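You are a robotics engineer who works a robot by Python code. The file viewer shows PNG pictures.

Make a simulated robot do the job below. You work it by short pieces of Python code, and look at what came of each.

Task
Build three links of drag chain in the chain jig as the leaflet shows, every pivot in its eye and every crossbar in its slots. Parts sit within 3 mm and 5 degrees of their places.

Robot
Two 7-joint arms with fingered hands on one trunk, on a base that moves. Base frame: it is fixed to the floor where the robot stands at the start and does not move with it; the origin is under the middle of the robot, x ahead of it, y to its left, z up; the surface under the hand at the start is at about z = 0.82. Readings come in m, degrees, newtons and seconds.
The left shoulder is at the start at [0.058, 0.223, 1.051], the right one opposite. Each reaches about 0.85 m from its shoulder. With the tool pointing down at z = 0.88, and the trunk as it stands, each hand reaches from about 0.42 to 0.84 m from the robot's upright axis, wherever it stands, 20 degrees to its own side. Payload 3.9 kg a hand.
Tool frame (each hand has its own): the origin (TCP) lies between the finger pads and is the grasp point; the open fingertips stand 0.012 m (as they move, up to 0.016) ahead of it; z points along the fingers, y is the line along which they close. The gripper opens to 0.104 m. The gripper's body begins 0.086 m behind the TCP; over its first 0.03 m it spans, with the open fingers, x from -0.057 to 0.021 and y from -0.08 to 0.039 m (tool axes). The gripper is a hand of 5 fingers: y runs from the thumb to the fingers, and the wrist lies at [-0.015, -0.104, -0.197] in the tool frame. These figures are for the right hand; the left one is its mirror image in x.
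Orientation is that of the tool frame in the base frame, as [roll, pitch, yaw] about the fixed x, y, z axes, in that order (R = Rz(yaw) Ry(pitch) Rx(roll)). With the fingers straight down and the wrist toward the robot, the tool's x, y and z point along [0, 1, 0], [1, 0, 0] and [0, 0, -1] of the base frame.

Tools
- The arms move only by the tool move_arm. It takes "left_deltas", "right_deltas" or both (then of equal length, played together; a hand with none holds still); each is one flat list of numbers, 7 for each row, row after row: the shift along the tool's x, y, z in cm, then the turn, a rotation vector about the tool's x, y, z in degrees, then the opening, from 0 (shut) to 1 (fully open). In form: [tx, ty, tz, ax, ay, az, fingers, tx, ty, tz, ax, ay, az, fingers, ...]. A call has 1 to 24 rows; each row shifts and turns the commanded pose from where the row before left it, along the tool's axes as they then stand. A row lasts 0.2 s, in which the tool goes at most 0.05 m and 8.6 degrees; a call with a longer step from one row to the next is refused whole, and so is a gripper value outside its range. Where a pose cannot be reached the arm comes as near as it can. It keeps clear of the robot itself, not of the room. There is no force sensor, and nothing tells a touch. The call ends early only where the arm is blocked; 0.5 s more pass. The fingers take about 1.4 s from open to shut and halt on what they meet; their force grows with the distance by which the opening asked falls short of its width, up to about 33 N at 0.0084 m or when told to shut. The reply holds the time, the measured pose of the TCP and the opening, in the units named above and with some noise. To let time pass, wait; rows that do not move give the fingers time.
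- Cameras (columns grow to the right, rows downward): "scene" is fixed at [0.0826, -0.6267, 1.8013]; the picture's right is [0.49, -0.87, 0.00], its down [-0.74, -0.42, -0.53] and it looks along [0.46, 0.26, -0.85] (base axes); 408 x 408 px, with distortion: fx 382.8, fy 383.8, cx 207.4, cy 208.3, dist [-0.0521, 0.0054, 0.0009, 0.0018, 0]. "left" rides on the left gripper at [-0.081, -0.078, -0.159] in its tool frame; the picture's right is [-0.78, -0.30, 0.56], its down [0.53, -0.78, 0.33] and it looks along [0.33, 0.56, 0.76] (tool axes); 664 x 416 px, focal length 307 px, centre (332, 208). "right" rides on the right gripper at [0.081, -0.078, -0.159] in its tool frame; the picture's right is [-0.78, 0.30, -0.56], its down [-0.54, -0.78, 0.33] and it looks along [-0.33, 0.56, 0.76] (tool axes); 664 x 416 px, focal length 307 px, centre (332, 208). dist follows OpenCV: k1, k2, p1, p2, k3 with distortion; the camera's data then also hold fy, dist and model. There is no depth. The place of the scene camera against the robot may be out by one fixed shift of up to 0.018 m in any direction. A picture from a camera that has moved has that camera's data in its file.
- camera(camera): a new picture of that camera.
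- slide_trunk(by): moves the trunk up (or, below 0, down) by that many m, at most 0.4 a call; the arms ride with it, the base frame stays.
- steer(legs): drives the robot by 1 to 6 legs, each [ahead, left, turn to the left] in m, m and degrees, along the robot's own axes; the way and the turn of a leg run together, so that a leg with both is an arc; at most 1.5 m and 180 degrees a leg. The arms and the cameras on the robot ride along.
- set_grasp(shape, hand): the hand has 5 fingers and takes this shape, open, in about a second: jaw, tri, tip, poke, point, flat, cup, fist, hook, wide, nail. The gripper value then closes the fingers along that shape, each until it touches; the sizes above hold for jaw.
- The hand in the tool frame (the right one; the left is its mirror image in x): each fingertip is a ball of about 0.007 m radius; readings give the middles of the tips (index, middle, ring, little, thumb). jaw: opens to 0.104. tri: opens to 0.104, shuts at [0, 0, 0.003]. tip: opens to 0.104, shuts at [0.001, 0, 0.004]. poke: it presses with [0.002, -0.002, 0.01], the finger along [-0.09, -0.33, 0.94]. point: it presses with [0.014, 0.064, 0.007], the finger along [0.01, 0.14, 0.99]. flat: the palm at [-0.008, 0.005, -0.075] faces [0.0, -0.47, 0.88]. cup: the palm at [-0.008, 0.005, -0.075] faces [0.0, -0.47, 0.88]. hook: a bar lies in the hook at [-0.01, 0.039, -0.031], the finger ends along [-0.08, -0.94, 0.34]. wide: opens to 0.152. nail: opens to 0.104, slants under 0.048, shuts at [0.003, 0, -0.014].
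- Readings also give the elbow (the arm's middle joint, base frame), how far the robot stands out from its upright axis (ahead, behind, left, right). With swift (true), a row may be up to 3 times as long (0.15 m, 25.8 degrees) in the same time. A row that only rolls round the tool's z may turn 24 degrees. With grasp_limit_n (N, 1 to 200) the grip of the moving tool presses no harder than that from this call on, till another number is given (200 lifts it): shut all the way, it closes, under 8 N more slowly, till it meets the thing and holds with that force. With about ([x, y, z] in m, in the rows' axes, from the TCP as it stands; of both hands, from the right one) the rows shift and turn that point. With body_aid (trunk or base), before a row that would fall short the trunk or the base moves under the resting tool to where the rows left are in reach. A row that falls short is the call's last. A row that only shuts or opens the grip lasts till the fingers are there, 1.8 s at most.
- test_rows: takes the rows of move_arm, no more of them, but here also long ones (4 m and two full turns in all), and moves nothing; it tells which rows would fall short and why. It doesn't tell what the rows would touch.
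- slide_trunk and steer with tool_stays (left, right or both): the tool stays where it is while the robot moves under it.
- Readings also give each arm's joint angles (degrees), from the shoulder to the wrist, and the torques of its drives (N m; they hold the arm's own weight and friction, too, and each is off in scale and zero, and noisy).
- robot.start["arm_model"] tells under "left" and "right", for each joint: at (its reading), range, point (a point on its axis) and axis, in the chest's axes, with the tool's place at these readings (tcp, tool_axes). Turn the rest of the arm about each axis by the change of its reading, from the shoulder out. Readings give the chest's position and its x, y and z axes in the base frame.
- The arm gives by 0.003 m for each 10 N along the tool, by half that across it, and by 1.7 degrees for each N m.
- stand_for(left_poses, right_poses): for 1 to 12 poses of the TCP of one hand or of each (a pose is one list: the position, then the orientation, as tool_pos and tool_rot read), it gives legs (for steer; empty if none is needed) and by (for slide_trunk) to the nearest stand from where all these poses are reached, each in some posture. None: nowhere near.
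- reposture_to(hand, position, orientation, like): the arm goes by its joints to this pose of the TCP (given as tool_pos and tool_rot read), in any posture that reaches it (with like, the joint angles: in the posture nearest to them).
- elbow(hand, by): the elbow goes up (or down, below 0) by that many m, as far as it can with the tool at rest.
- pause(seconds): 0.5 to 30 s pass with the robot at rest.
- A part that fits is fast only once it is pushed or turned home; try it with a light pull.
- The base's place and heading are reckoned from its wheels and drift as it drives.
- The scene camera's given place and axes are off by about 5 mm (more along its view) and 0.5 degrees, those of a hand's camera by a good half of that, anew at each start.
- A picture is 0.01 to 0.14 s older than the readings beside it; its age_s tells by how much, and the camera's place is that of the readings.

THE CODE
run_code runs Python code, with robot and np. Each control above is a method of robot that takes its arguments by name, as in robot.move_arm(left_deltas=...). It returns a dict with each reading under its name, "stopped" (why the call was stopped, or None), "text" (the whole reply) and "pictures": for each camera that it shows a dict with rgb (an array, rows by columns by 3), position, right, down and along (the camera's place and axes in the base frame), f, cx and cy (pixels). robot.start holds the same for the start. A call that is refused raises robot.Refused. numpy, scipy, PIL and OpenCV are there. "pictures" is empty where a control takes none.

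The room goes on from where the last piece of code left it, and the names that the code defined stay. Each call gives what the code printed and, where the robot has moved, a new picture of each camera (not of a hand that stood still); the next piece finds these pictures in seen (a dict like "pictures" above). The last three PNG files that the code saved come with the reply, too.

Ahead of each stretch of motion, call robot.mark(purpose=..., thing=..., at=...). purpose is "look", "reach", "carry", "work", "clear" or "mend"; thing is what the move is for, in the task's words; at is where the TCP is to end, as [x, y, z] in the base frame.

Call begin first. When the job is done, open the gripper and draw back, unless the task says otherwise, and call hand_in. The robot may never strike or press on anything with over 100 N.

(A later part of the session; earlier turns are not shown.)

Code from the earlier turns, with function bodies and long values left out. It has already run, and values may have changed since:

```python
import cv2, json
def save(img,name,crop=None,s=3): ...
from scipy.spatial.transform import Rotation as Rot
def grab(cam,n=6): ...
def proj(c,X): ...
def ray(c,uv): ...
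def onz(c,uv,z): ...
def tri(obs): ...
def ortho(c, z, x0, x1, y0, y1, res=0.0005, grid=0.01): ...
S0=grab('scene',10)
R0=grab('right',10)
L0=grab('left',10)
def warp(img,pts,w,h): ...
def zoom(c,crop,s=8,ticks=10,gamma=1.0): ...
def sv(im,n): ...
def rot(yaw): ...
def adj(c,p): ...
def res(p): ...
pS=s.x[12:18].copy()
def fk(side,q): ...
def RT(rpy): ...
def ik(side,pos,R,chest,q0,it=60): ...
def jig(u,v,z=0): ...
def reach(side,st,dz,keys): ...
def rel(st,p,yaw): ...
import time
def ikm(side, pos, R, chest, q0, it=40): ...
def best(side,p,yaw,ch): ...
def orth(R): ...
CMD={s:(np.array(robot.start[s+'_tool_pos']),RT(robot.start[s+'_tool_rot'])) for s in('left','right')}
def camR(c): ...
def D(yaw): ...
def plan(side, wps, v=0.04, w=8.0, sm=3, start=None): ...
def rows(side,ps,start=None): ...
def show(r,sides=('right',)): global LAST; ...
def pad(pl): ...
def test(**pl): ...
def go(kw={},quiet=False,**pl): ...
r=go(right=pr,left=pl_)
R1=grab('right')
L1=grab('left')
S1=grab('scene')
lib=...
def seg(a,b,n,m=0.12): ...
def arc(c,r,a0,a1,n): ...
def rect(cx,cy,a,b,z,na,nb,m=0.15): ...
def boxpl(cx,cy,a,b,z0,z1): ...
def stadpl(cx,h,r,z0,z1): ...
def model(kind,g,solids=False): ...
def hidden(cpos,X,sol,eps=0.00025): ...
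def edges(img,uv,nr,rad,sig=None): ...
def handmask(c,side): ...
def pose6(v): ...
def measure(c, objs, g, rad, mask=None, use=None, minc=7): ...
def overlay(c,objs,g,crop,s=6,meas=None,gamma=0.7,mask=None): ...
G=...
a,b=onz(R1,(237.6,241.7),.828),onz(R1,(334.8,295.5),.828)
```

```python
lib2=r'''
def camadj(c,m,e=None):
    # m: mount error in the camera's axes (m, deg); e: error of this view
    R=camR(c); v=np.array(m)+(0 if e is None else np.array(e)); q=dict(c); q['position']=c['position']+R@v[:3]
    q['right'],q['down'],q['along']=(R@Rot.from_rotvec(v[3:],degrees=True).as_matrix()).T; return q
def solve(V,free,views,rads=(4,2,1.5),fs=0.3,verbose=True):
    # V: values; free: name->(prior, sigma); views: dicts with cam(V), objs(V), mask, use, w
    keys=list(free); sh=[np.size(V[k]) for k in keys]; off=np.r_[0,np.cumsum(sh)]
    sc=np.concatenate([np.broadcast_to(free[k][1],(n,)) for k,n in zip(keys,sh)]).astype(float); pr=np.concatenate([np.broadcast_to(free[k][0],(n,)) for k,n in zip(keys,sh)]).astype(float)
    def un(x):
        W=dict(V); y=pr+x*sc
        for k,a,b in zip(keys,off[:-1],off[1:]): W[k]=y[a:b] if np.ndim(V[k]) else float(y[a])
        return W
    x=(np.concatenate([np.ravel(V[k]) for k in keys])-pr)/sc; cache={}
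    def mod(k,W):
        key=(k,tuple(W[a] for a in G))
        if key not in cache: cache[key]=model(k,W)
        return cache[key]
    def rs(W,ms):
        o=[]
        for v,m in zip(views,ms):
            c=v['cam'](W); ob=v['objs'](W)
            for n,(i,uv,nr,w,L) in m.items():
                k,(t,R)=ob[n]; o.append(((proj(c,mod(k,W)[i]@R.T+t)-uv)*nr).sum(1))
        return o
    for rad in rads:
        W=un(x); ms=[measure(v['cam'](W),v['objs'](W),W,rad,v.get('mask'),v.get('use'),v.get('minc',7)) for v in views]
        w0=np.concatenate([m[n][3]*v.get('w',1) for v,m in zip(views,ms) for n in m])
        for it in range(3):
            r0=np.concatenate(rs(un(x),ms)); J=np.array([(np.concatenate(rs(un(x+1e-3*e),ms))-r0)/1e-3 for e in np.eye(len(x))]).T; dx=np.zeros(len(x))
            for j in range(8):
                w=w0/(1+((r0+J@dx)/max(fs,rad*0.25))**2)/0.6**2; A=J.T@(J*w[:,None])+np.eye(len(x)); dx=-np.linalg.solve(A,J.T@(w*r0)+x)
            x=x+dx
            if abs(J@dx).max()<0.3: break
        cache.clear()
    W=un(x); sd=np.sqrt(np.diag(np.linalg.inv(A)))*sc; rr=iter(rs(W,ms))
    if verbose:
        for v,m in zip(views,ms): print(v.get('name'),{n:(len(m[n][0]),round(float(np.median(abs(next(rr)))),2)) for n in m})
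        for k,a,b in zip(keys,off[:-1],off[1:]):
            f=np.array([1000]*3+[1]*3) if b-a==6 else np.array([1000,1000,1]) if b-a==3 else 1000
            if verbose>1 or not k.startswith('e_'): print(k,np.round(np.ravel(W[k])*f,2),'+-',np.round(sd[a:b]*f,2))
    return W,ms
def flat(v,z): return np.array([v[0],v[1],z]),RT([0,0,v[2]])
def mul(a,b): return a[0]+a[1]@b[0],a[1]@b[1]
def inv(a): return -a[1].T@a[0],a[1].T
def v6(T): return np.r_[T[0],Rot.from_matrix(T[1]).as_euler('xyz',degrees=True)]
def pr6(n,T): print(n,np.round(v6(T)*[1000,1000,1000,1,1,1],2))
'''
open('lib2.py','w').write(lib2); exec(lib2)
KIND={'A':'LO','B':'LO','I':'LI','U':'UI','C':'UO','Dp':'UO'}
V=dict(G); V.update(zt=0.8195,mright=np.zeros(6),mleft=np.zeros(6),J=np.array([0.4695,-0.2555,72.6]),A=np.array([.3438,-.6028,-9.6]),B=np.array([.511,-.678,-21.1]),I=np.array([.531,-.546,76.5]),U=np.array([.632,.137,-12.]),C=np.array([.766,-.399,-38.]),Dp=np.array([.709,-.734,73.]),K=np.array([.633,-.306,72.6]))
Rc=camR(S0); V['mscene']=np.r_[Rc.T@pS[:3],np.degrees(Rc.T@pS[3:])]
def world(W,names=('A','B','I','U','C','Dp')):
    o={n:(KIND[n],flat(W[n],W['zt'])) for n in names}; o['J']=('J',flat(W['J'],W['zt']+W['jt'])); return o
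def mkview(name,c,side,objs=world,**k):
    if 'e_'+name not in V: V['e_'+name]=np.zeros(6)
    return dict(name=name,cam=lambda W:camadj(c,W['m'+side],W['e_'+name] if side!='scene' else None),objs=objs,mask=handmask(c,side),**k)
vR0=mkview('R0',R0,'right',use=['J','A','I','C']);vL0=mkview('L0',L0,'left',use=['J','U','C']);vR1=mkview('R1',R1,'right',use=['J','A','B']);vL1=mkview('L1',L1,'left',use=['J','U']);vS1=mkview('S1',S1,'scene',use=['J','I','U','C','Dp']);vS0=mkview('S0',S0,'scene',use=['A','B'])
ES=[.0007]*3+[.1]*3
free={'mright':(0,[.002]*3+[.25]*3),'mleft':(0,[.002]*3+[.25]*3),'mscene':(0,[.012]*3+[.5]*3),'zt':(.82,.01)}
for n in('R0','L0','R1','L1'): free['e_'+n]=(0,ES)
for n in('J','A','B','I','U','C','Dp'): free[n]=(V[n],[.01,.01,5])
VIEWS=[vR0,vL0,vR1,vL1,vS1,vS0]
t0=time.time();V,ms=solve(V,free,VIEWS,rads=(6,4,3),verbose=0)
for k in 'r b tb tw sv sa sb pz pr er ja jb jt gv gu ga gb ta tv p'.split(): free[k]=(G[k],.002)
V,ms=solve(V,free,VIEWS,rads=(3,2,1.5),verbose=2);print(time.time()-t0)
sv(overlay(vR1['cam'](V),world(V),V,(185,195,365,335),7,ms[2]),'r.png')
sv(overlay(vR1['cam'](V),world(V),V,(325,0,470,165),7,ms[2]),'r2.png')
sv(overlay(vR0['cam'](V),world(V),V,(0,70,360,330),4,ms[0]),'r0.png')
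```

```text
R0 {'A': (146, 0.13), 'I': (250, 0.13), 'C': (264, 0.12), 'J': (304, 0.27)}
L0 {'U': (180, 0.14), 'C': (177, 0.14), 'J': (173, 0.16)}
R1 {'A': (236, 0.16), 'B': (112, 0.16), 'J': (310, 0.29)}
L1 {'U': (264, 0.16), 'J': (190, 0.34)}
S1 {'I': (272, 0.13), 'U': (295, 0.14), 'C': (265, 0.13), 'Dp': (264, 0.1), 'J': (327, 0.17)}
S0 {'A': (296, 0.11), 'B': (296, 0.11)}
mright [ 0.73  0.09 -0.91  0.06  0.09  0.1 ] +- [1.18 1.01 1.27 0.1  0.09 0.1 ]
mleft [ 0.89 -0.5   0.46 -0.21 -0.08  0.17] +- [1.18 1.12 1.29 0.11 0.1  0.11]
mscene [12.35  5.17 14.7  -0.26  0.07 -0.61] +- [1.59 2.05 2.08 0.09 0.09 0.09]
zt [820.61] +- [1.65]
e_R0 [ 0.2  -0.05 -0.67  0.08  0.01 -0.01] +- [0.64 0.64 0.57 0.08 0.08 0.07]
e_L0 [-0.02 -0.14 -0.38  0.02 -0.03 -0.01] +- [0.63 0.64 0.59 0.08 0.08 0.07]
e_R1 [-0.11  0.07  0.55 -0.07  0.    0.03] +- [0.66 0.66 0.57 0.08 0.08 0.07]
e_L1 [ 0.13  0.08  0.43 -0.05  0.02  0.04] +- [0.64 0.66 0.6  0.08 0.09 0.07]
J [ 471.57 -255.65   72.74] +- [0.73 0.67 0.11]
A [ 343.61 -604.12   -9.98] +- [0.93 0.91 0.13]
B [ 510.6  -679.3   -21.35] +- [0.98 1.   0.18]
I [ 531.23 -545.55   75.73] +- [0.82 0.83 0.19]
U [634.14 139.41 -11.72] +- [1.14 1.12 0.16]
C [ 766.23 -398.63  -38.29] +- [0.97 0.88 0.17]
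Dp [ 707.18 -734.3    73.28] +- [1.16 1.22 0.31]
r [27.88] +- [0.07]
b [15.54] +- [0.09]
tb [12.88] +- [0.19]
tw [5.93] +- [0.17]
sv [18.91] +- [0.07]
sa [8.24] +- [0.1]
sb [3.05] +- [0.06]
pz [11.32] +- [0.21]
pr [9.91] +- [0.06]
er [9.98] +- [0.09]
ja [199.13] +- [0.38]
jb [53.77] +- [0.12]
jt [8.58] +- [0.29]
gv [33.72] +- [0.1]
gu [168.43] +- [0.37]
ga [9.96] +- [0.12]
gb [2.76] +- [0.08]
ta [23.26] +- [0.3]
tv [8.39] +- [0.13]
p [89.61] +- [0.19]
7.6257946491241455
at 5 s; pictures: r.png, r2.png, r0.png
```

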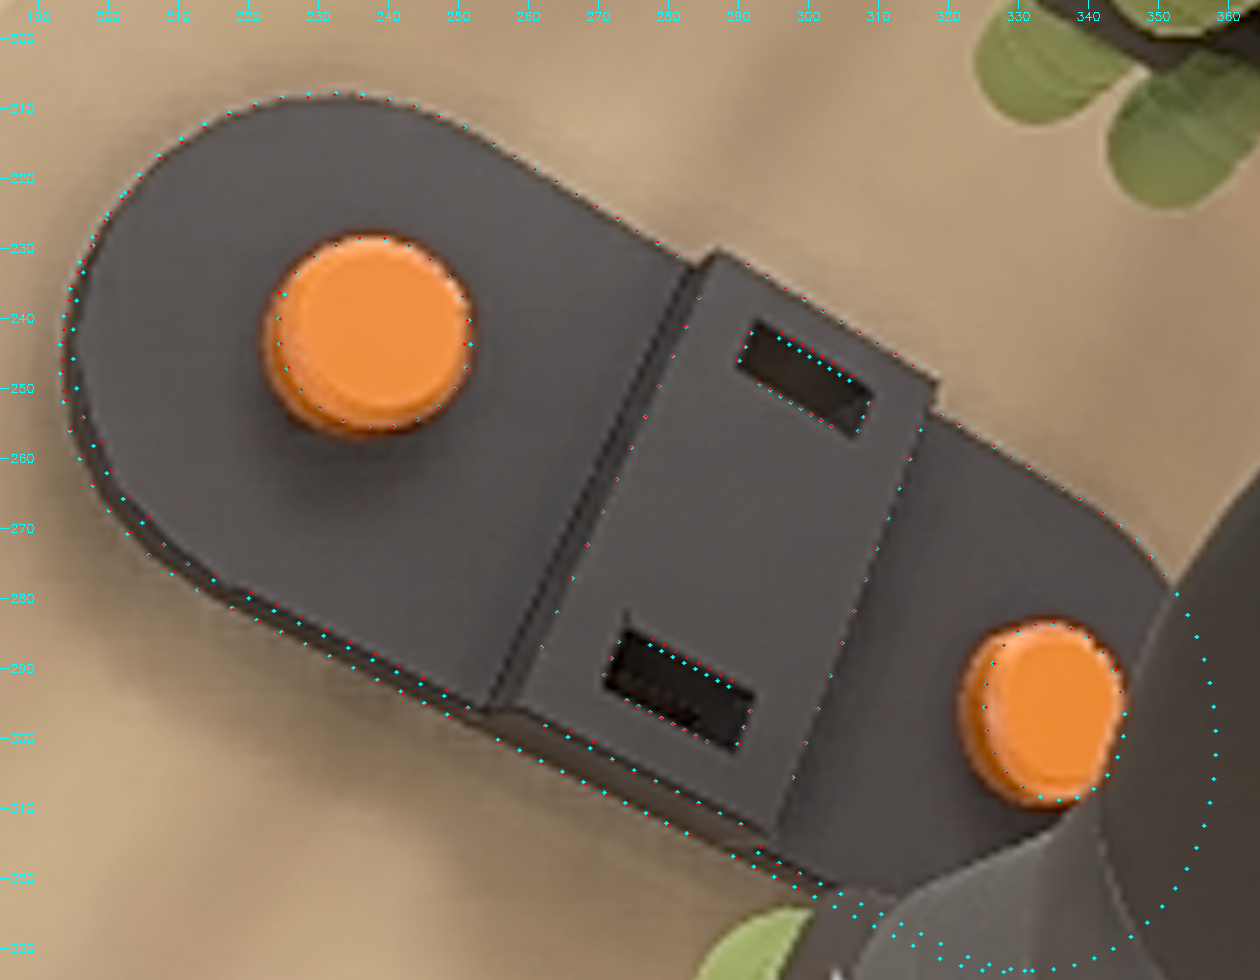

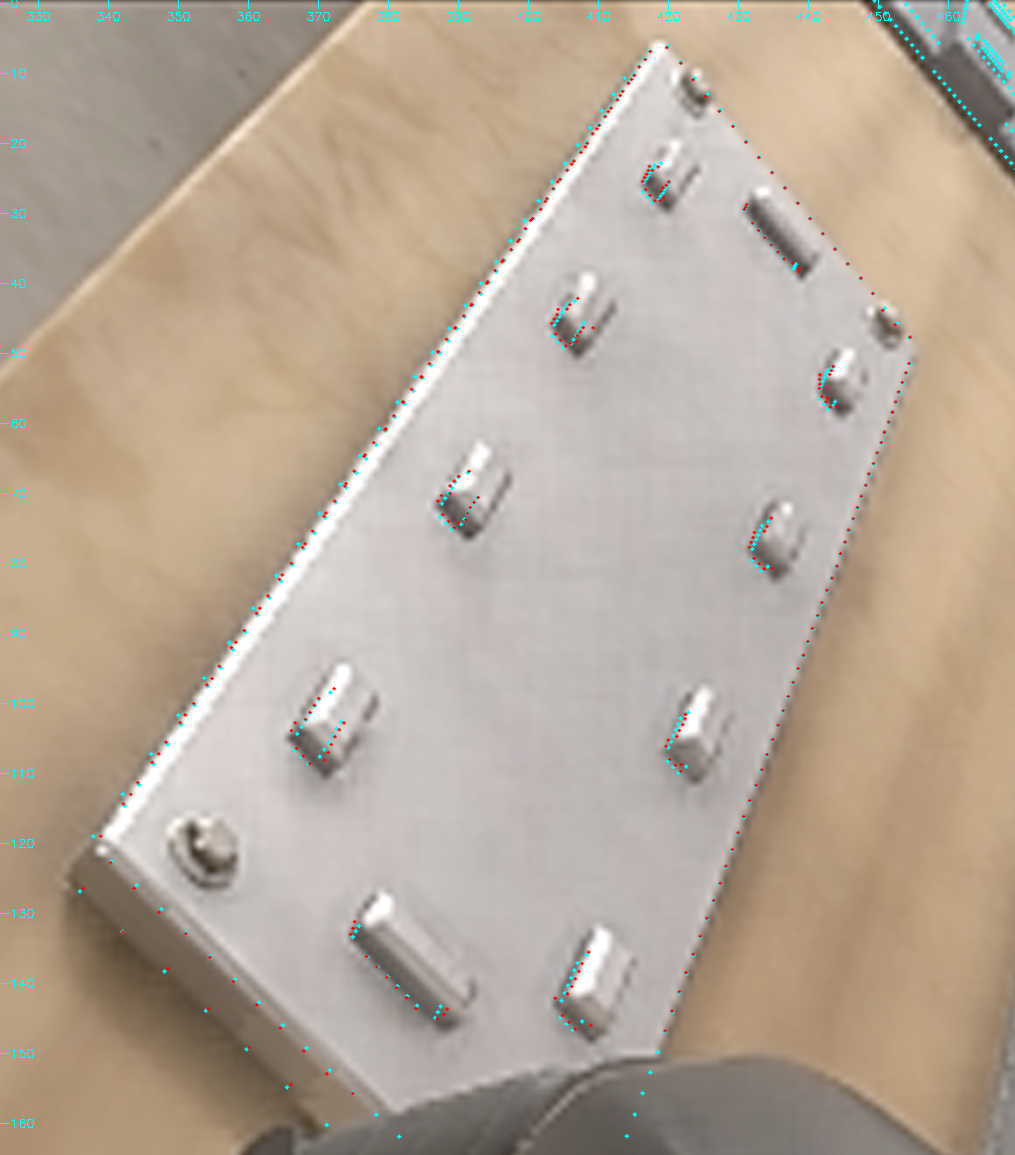

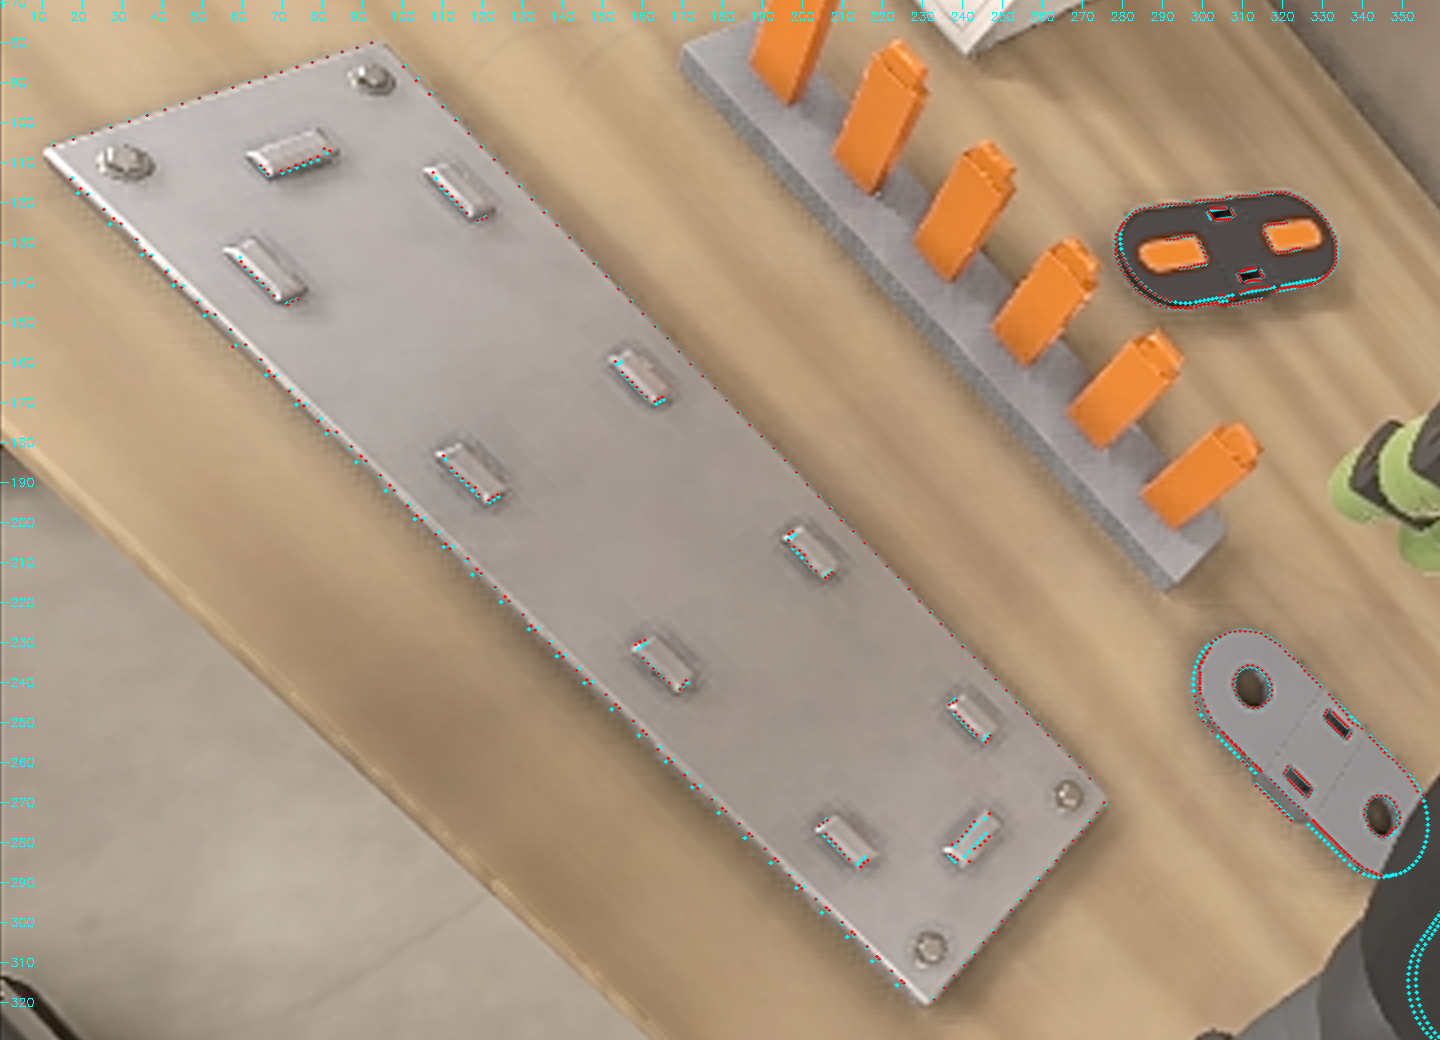

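```python
MR=orth(np.array([[-0.777,0.295,-0.556],[-0.534,-0.777,0.333],[-0.3338,0.556,0.7612]]).T)
Fx=np.diag([-1.,1,1])
MN={'right':(np.array([.0806,-.0782,-.1586]),MR),'left':(np.array([-.0806,-.0782,-.1586]),Fx@MR@Fx)}
def camT(c): return c['position'],orth(camR(c))
def tcp_given(c,side): return mul(camT(c),inv(MN[side]))
def tcp_true(c,side,e,W=None):
    W=W or V; m=W['m'+side]; Mt=mul(MN[side],(m[:3],Rot.from_rotvec(m[3:],degrees=True).as_matrix()))
    return mul(camT(camadj(c,m,e)),inv(Mt))
V['p']=.09; del free['p']
V,ms=solve(V,free,VIEWS,rads=(2,1.5),verbose=0); print(V['zt'],V['A'],V['J'],V['tb'],V['mright'])
pr6('given',tcp_given(R1,'right')); Tn=tcp_true(R1,'right',V['e_R1']); pr6('true',Tn)
CMD['right']=Tn
tgt=np.array([V['A'][0],V['A'][1],0.8335])
robot.mark(purpose='reach',thing='lower outer plate',at=tgt.tolist())
r=go(right=plan('right',[(tgt,D(V['A'][2]+180),0.66)],v=0.015))
R2=grab('right'); pr6('given',tcp_given(R2,'right'))
sv(zoom(R2,(150,120,400,380),5,gamma=0.7)[0],'r.png')
```

```text
0.818928564255393 [  0.34299138  -0.60494519 -10.00930505] [ 0.47143938 -0.25543596 72.72804692] 0.01346112141861698 [ 3.59821922e-05  5.85696037e-04 -1.75653789e-03  5.40090868e-02
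  9.83247074e-02  1.28752452e-01]
given [ 3.4353e+02 -6.0982e+02  8.8529e+02  1.7991e+02 -2.0000e-02  1.6982e+02]
true [ 3.4344e+02 -6.1015e+02  8.8451e+02  1.7997e+02 -5.0000e-02  1.6976e+02]
t 7.7 stopped None
right [0.3421, -0.6034, 0.8344] [179.9, -0.1, 170.3] err mm [-0.9  1.5  0.9] deg [0.1 0.1 0.3] gap 0.07
  q [-5.9, 91.2, 10.4, 62.5, 128.7, -97.2, -106.7] tq [6.66, 17.94, 6.1, -0.69, 0.8, -0.16, 0.03]
  tips [[0.0078, 0.0405, 0.0037], [-0.0089, 0.0405, 0.0036], [-0.0253, -0.0062, -0.0545], [-0.036, -0.0083, -0.0618], [-0.0004, -0.0425, 0.0022]]
given [ 3.4275e+02 -6.0343e+02  8.3321e+02  1.7993e+02 -7.0000e-02  1.7032e+02]
at 8 s; pictures: scene, right, r.png
```

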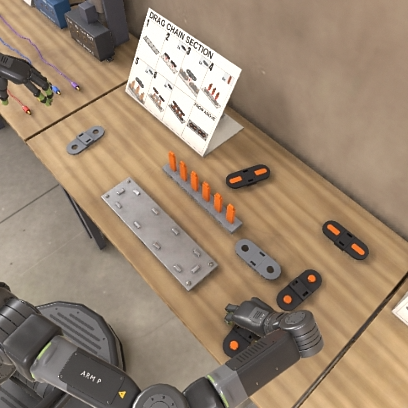

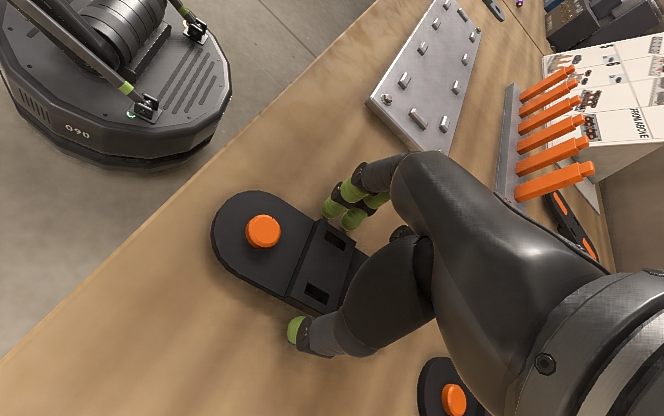

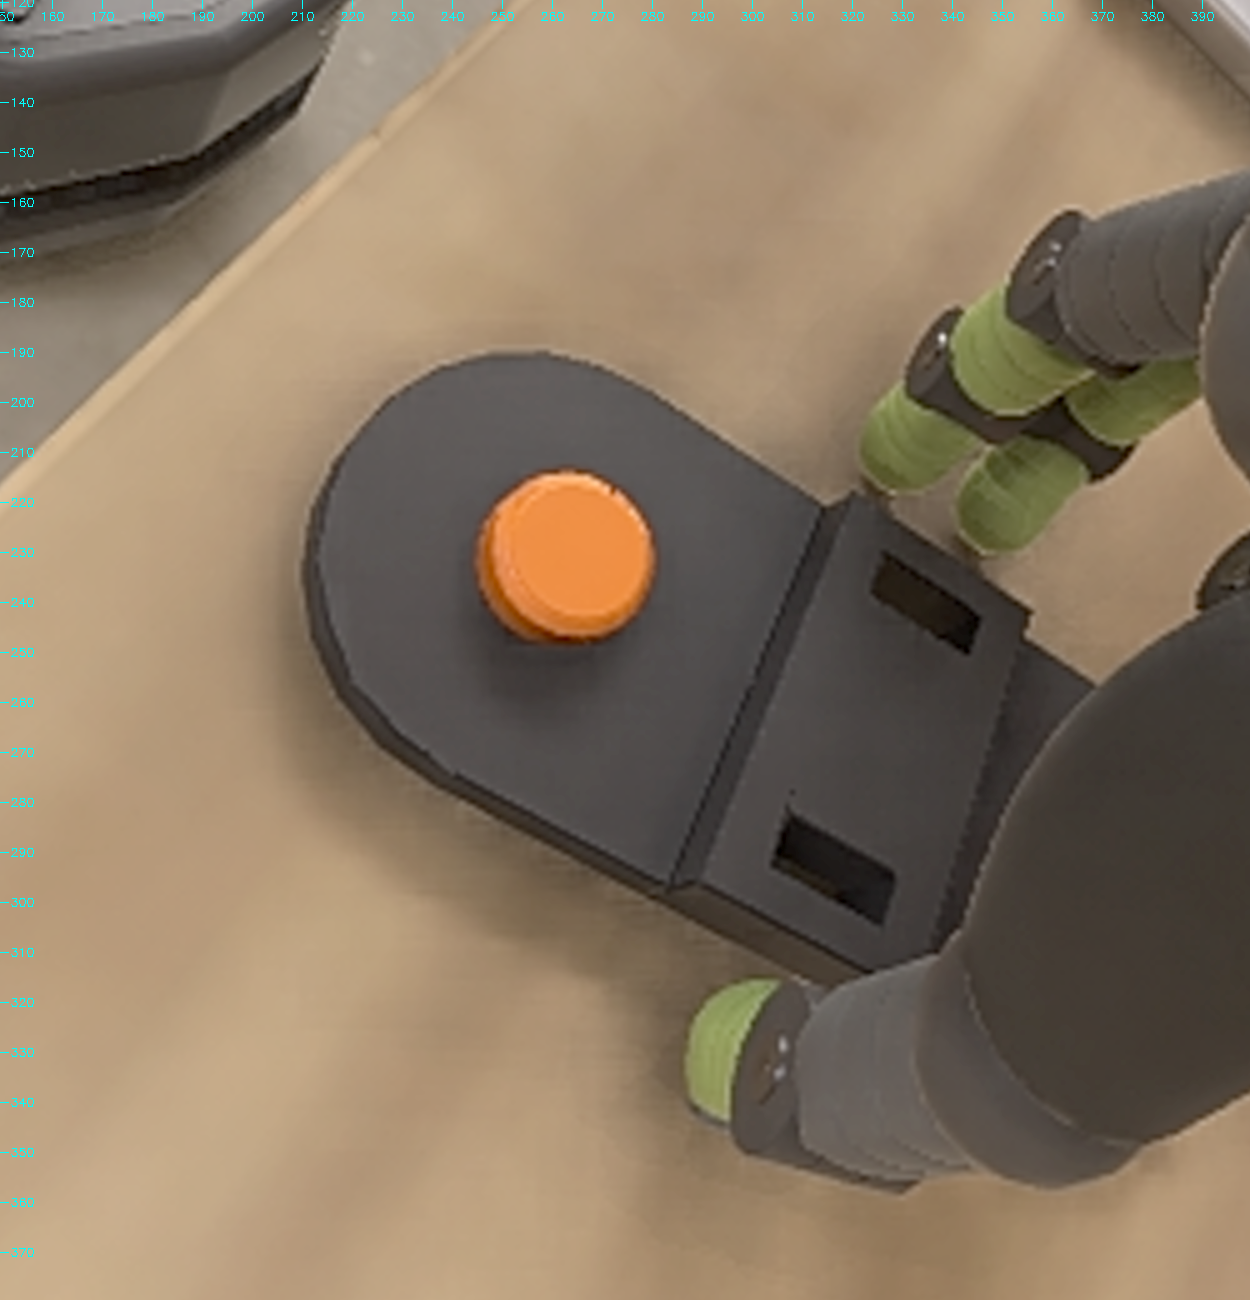

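```python
np.set_printoptions(suppress=True,linewidth=160)
vR2=mkview('R2',R2,'right',use=['J','A','B']); VIEWS.append(vR2); free['e_R2']=(0,ES)
V,ms=solve(V,free,VIEWS,rads=(3,2,1.5),verbose=2)
Tn=tcp_true(R2,'right',V['e_R2']); pr6('true',Tn); pr6('plate in tool',mul(inv(Tn),world(V)['A'][1]))
c=vR2['cam'](V); im=overlay(c,world(V),V,(200,170,380,370),6,ms[-1]); f=zoom(c,(200,170,380,370),6)[1]
for tp in np.array(r['right_fingertips'])[[0,1,4]]:
    X=Tn[0]+Tn[1]@tp; p=f(proj(c,X)); cv2.circle(im,tuple(p.astype(int).tolist()),int(6*c['f']*.007/((X-c['position'])@c['along'])),(255,255,0),1)
sv(im,'r.png')
```

```text
R0 {'A': (147, 0.16), 'I': (250, 0.14), 'C': (264, 0.12), 'J': (304, 0.28)}
L0 {'U': (184, 0.13), 'C': (175, 0.17), 'J': (173, 0.18)}
R1 {'A': (237, 0.16), 'B': (112, 0.13), 'J': (311, 0.24)}
L1 {'U': (264, 0.17), 'J': (190, 0.29)}
S1 {'I': (271, 0.12), 'U': (295, 0.12), 'C': (265, 0.12), 'Dp': (264, 0.1), 'J': (327, 0.16)}
S0 {'A': (296, 0.15), 'B': (296, 0.14)}
R2 {'A': (196, 0.22), 'B': (46, 0.16), 'J': (277, 0.22)}
mright [-0.15  0.96 -2.1   0.05  0.05  0.16] +- [1.09 0.93 1.2  0.09 0.08 0.1 ]
mleft [ 0.33  1.01  0.29 -0.24 -0.04  0.14] +- [1.17 0.99 1.27 0.11 0.1  0.1 ]
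mscene [12.27  5.64 11.09 -0.27  0.07 -0.62] +- [1.53 1.99 1.52 0.09 0.08 0.09]
zt [817.76] +- [1.49]
e_R0 [ 0.54 -0.13 -0.51  0.11  0.06 -0.06] +- [0.6  0.63 0.53 0.07 0.07 0.06]
e_L0 [-0.3  -0.46 -0.11  0.04 -0.08 -0.01] +- [0.62 0.63 0.56 0.08 0.08 0.07]
e_R1 [-0.74  0.44  0.87 -0.04 -0.02  0.01] +- [0.49 0.48 0.45 0.06 0.07 0.06]
e_L1 [ 0.34  0.58  0.15 -0.08  0.07  0.04] +- [0.64 0.64 0.57 0.08 0.08 0.07]
J [ 471.23 -255.07   72.75] +- [0.69 0.62 0.11]
A [ 342.76 -605.22   -9.97] +- [0.82 0.7  0.12]
B [ 510.68 -680.95  -21.35] +- [0.9  0.68 0.17]
I [ 531.19 -546.33   75.66] +- [0.74 0.66 0.19]
U [634.43 141.71 -11.72] +- [1.1  0.82 0.15]
C [ 767.59 -398.71  -38.33] +- [0.77 0.82 0.17]
Dp [ 708.25 -736.1    73.32] +- [1.01 0.87 0.31]
r [27.88] +- [0.05]
b [15.65] +- [0.07]
tb [13.75] +- [0.14]
tw [6.75] +- [0.13]
sv [19.] +- [0.05]
sa [8.35] +- [0.08]
sb [3.24] +- [0.05]
pz [11.94] +- [0.15]
pr [9.96] +- [0.05]
er [10.02] +- [0.09]
ja [200.16] +- [0.19]
jb [54.09] +- [0.07]
jt [9.31] +- [0.23]
gv [33.82] +- [0.08]
gu [169.04] +- [0.24]
ga [9.71] +- [0.1]
gb [2.84] +- [0.07]
ta [23.48] +- [0.3]
tv [8.43] +- [0.13]
e_R2 [ 0.19 -0.2  -0.62 -0.05 -0.03  0.07] +- [0.49 0.48 0.45 0.06 0.07 0.06]
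true [ 342.51 -603.73  833.73  179.96   -0.11  170.25]
plate in tool [  -0.53   -1.44   15.97  179.96    0.11 -179.78]
at 8 s; pictures: r.png
```

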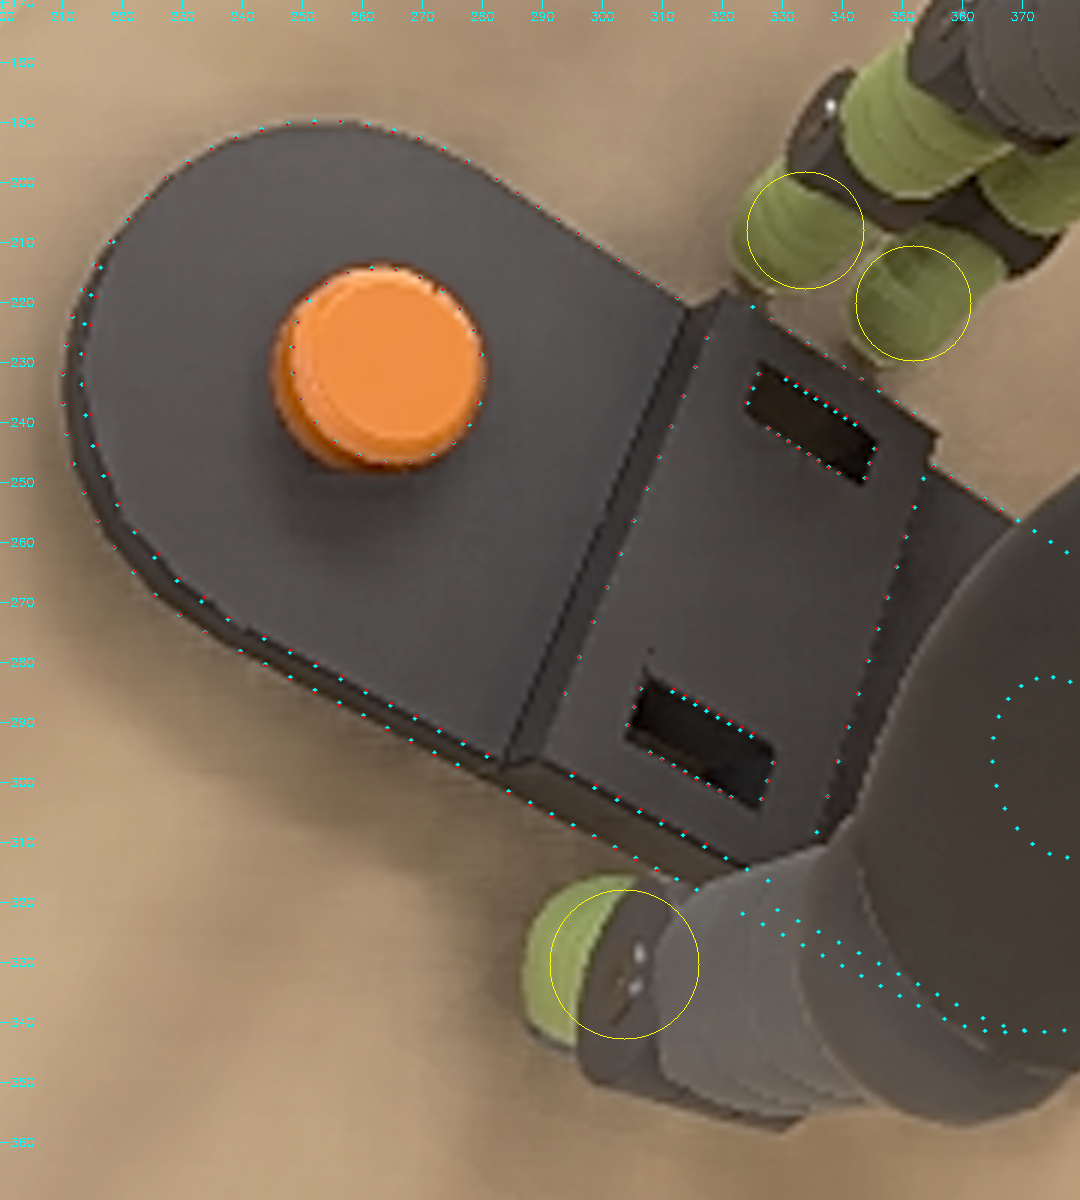

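```python
CMD['right']=Tn
p=Tn[0]+Tn[1]@np.array([0,-0.0008,0.0025])
r=go(right=[(p,D(170.03),0.64),(p,D(170.03),0.0)],kw=dict(grasp_limit_n=22))
R3=grab('right'); pr6('given',tcp_given(R3,'right'))
sv(zoom(R3,(190,150,400,380),5,gamma=0.7)[0],'r.png')
```

```text
t 9.5 stopped None
right [0.3419, -0.6021, 0.8324] [-179.8, 0.1, 170.4] err mm [-0.5  2.4  1.2] deg [-0.2 -0.1  0.4] gap 0.0465
  q [-3.6, 89.5, 10.7, 63.1, 126.0, -98.0, -105.7] tq [5.88, 17.89, 6.46, -0.74, 0.69, -0.23, 0.07]
  tips [[0.0089, 0.0298, 0.0036], [-0.0085, 0.0305, 0.0043], [-0.0251, -0.0068, -0.0599], [-0.0367, -0.0074, -0.0668], [-0.0002, -0.0339, 0.003]]
given [ 341.33 -603.49  832.78 -179.76    0.08  170.3 ]
at 9 s; pictures: scene, right, r.png
```

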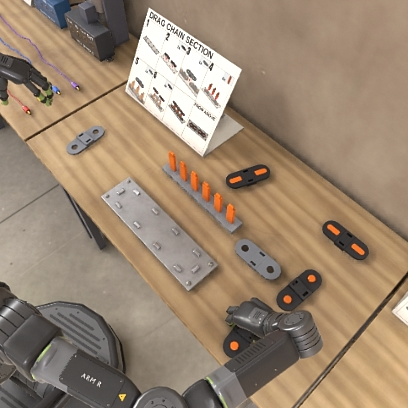

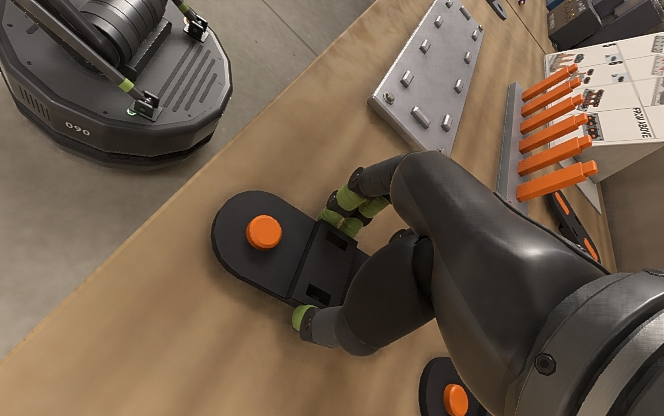

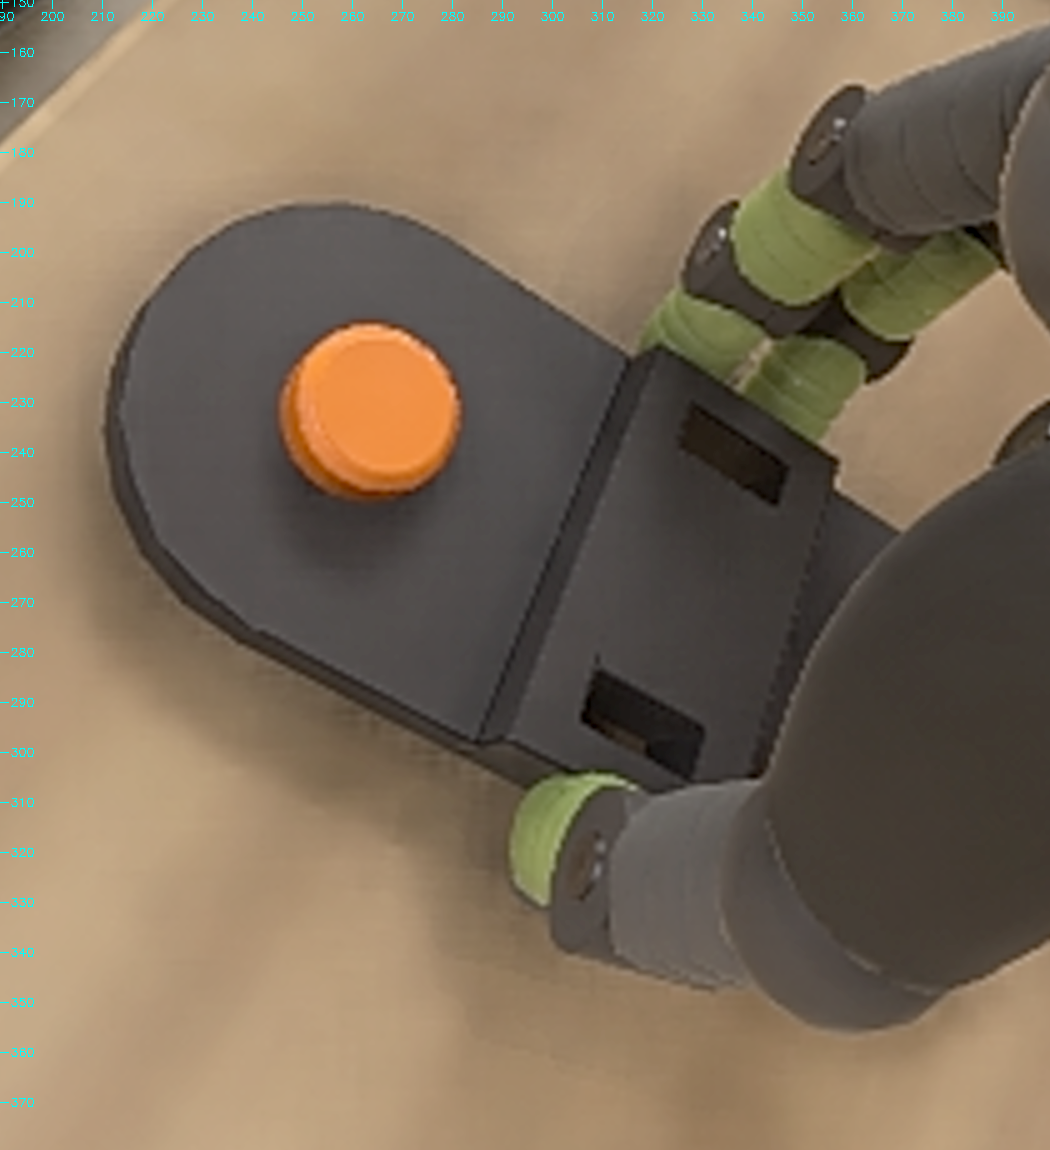

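```python
def JT(W=None):
    W=W or V; return flat(W['J'],W['zt']+W['jt'])   # x of the jig points to the robot's left, y toward the robot
def onj(x,y,z,W=None): T_=JT(W); return T_[0]+T_[1]@np.array([x,y,z])
CMD['right']=tcp_given(R3,'right')
p0=CMD['right'][0]; tg=onj(0.09,0,0.014+0.022)
pr=plan('right',[(p0+[0,0,0.025],D(170),0,0.015),(p0+[0.02,0.03,0.06],D(158),0),(tg+[0,-0.02,0.025],D(76),0),(tg,D(72.75),0,0.02)],v=0.035,w=7.5)
t=test(right=pr)
if 'every row' in t['text']:
    robot.mark(purpose='carry',thing='lower outer plate',at=onj(0.09,0,0.014).tolist())
    r=go(right=pr); R4=grab('right'); pr6('given',tcp_given(R4,'right'))
    sv(zoom(R4,(90,100,400,390),4,gamma=0.7)[0],'r.png')
```

```text
19 rows: every row is in reach
right fingertips at the last pose, as now bent (base frame): [[0.53, -0.171, 0.86], [0.527, -0.186, 0.86], [0.485, -0.191, 0.923], [0.482, -0.202, 0.93], [0.467, -0.159, 0.86]]
t 14.5 stopped None
right [0.501, -0.1698, 0.8647] [179.8, 0.1, 72.5] err mm [ 3.1 -0.7  1.6] deg [-0.2 -0.2 -0.2] gap 0.0
  q [-47.2, 142.9, 53.0, 121.4, 65.7, -69.7, 105.8] tq [13.94, 2.09, 6.08, -2.83, -0.7, -0.14, 0.02]
  tips [[0.0083, 0.0053, 0.0043], [-0.0063, 0.0036, 0.003], [-0.0251, -0.0041, -0.0648], [-0.0363, -0.0053, -0.0703], [0.0011, -0.0015, 0.0016]]
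given [ 501.3  -171.13  865.02  179.96    0.33   72.46]
at 15 s; pictures: scene, right, r.png
```

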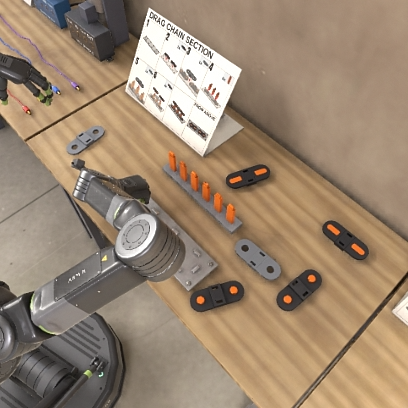

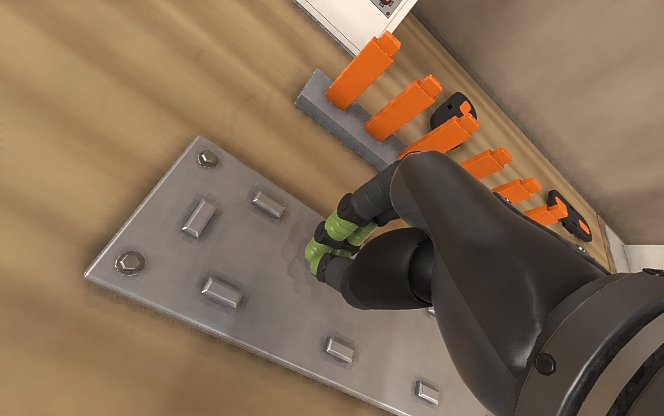

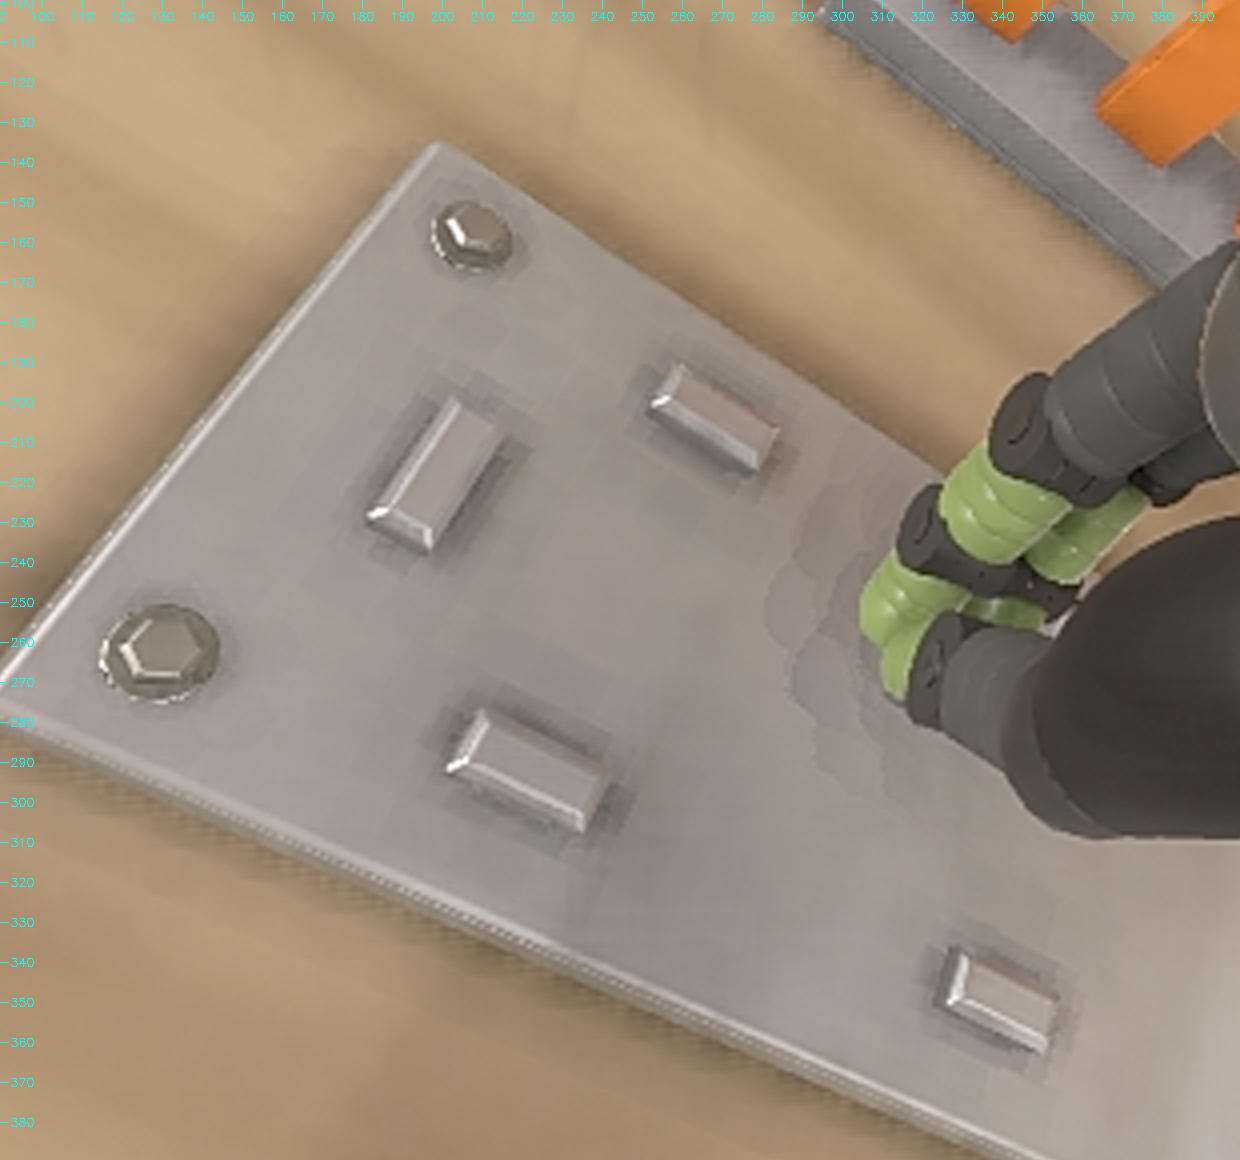

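```python
S4=grab('scene',10)
def toolcam(c,side,W=None):
    W=W or V; m=W['m'+side]; t,R=mul(MN[side],(m[:3],Rot.from_rotvec(m[3:],degrees=True).as_matrix()))
    q=dict(c); q['position']=t; q['right'],q['down'],q['along']=R.T; return q
def inhand(c,side,kind,init,rads=(5,3,2,1.5),sig=[.005]*3+[4]*3,use=None,verbose=1):
    W=dict(V); W['H']=np.array(init,float); ct=toolcam(c,side)
    v=dict(cam=lambda W:ct,objs=lambda W:{'H':(kind,pose6(W['H']))},mask=handmask(c,side),use=use)
    W,ms=solve(W,{'H':(W['H'],sig)},[v],rads,verbose=verbose); return W['H'],ms[0]
for c in (R2,R3): h,m=inhand(c,'right','LO',[0,-.001,.015,180,0,0])
c=toolcam(R3,'right'); im=overlay(c,{'H':('LO',pose6(h))},V,(260,170,380,360),7,m); f=zoom(c,(260,170,380,360),7)[1]
for X in np.array([[0.0089, 0.0298, 0.0036], [-0.0085, 0.0305, 0.0043],[-0.0002, -0.0339, 0.003]]):
    p=f(proj(c,X)); cv2.circle(im,tuple(p.astype(int).tolist()),int(7*c['f']*.007/((X-c['position'])@c['along'])),(255,255,0),1)
sv(im,'r.png')
sv(zoom(S4,(160,230,330,330),7,gamma=0.7)[0],'s.png')
sv(zoom(R0,(265,150,420,400),5,gamma=0.6)[0],'r0.png')
```

```text
None {'H': (197, 0.2)}
H [ -0.59  -1.39  16.07 180.56  -0.25   0.25] +- [0.09 0.16 0.27 0.26 0.34 0.19]
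None {'H': (188, 0.19)}
H [ -0.8   -2.06  14.19 180.28  -0.05  -0.17] +- [0.09 0.18 0.29 0.28 0.36 0.22]
at 15 s; pictures: r.png, s.png, r0.png
```

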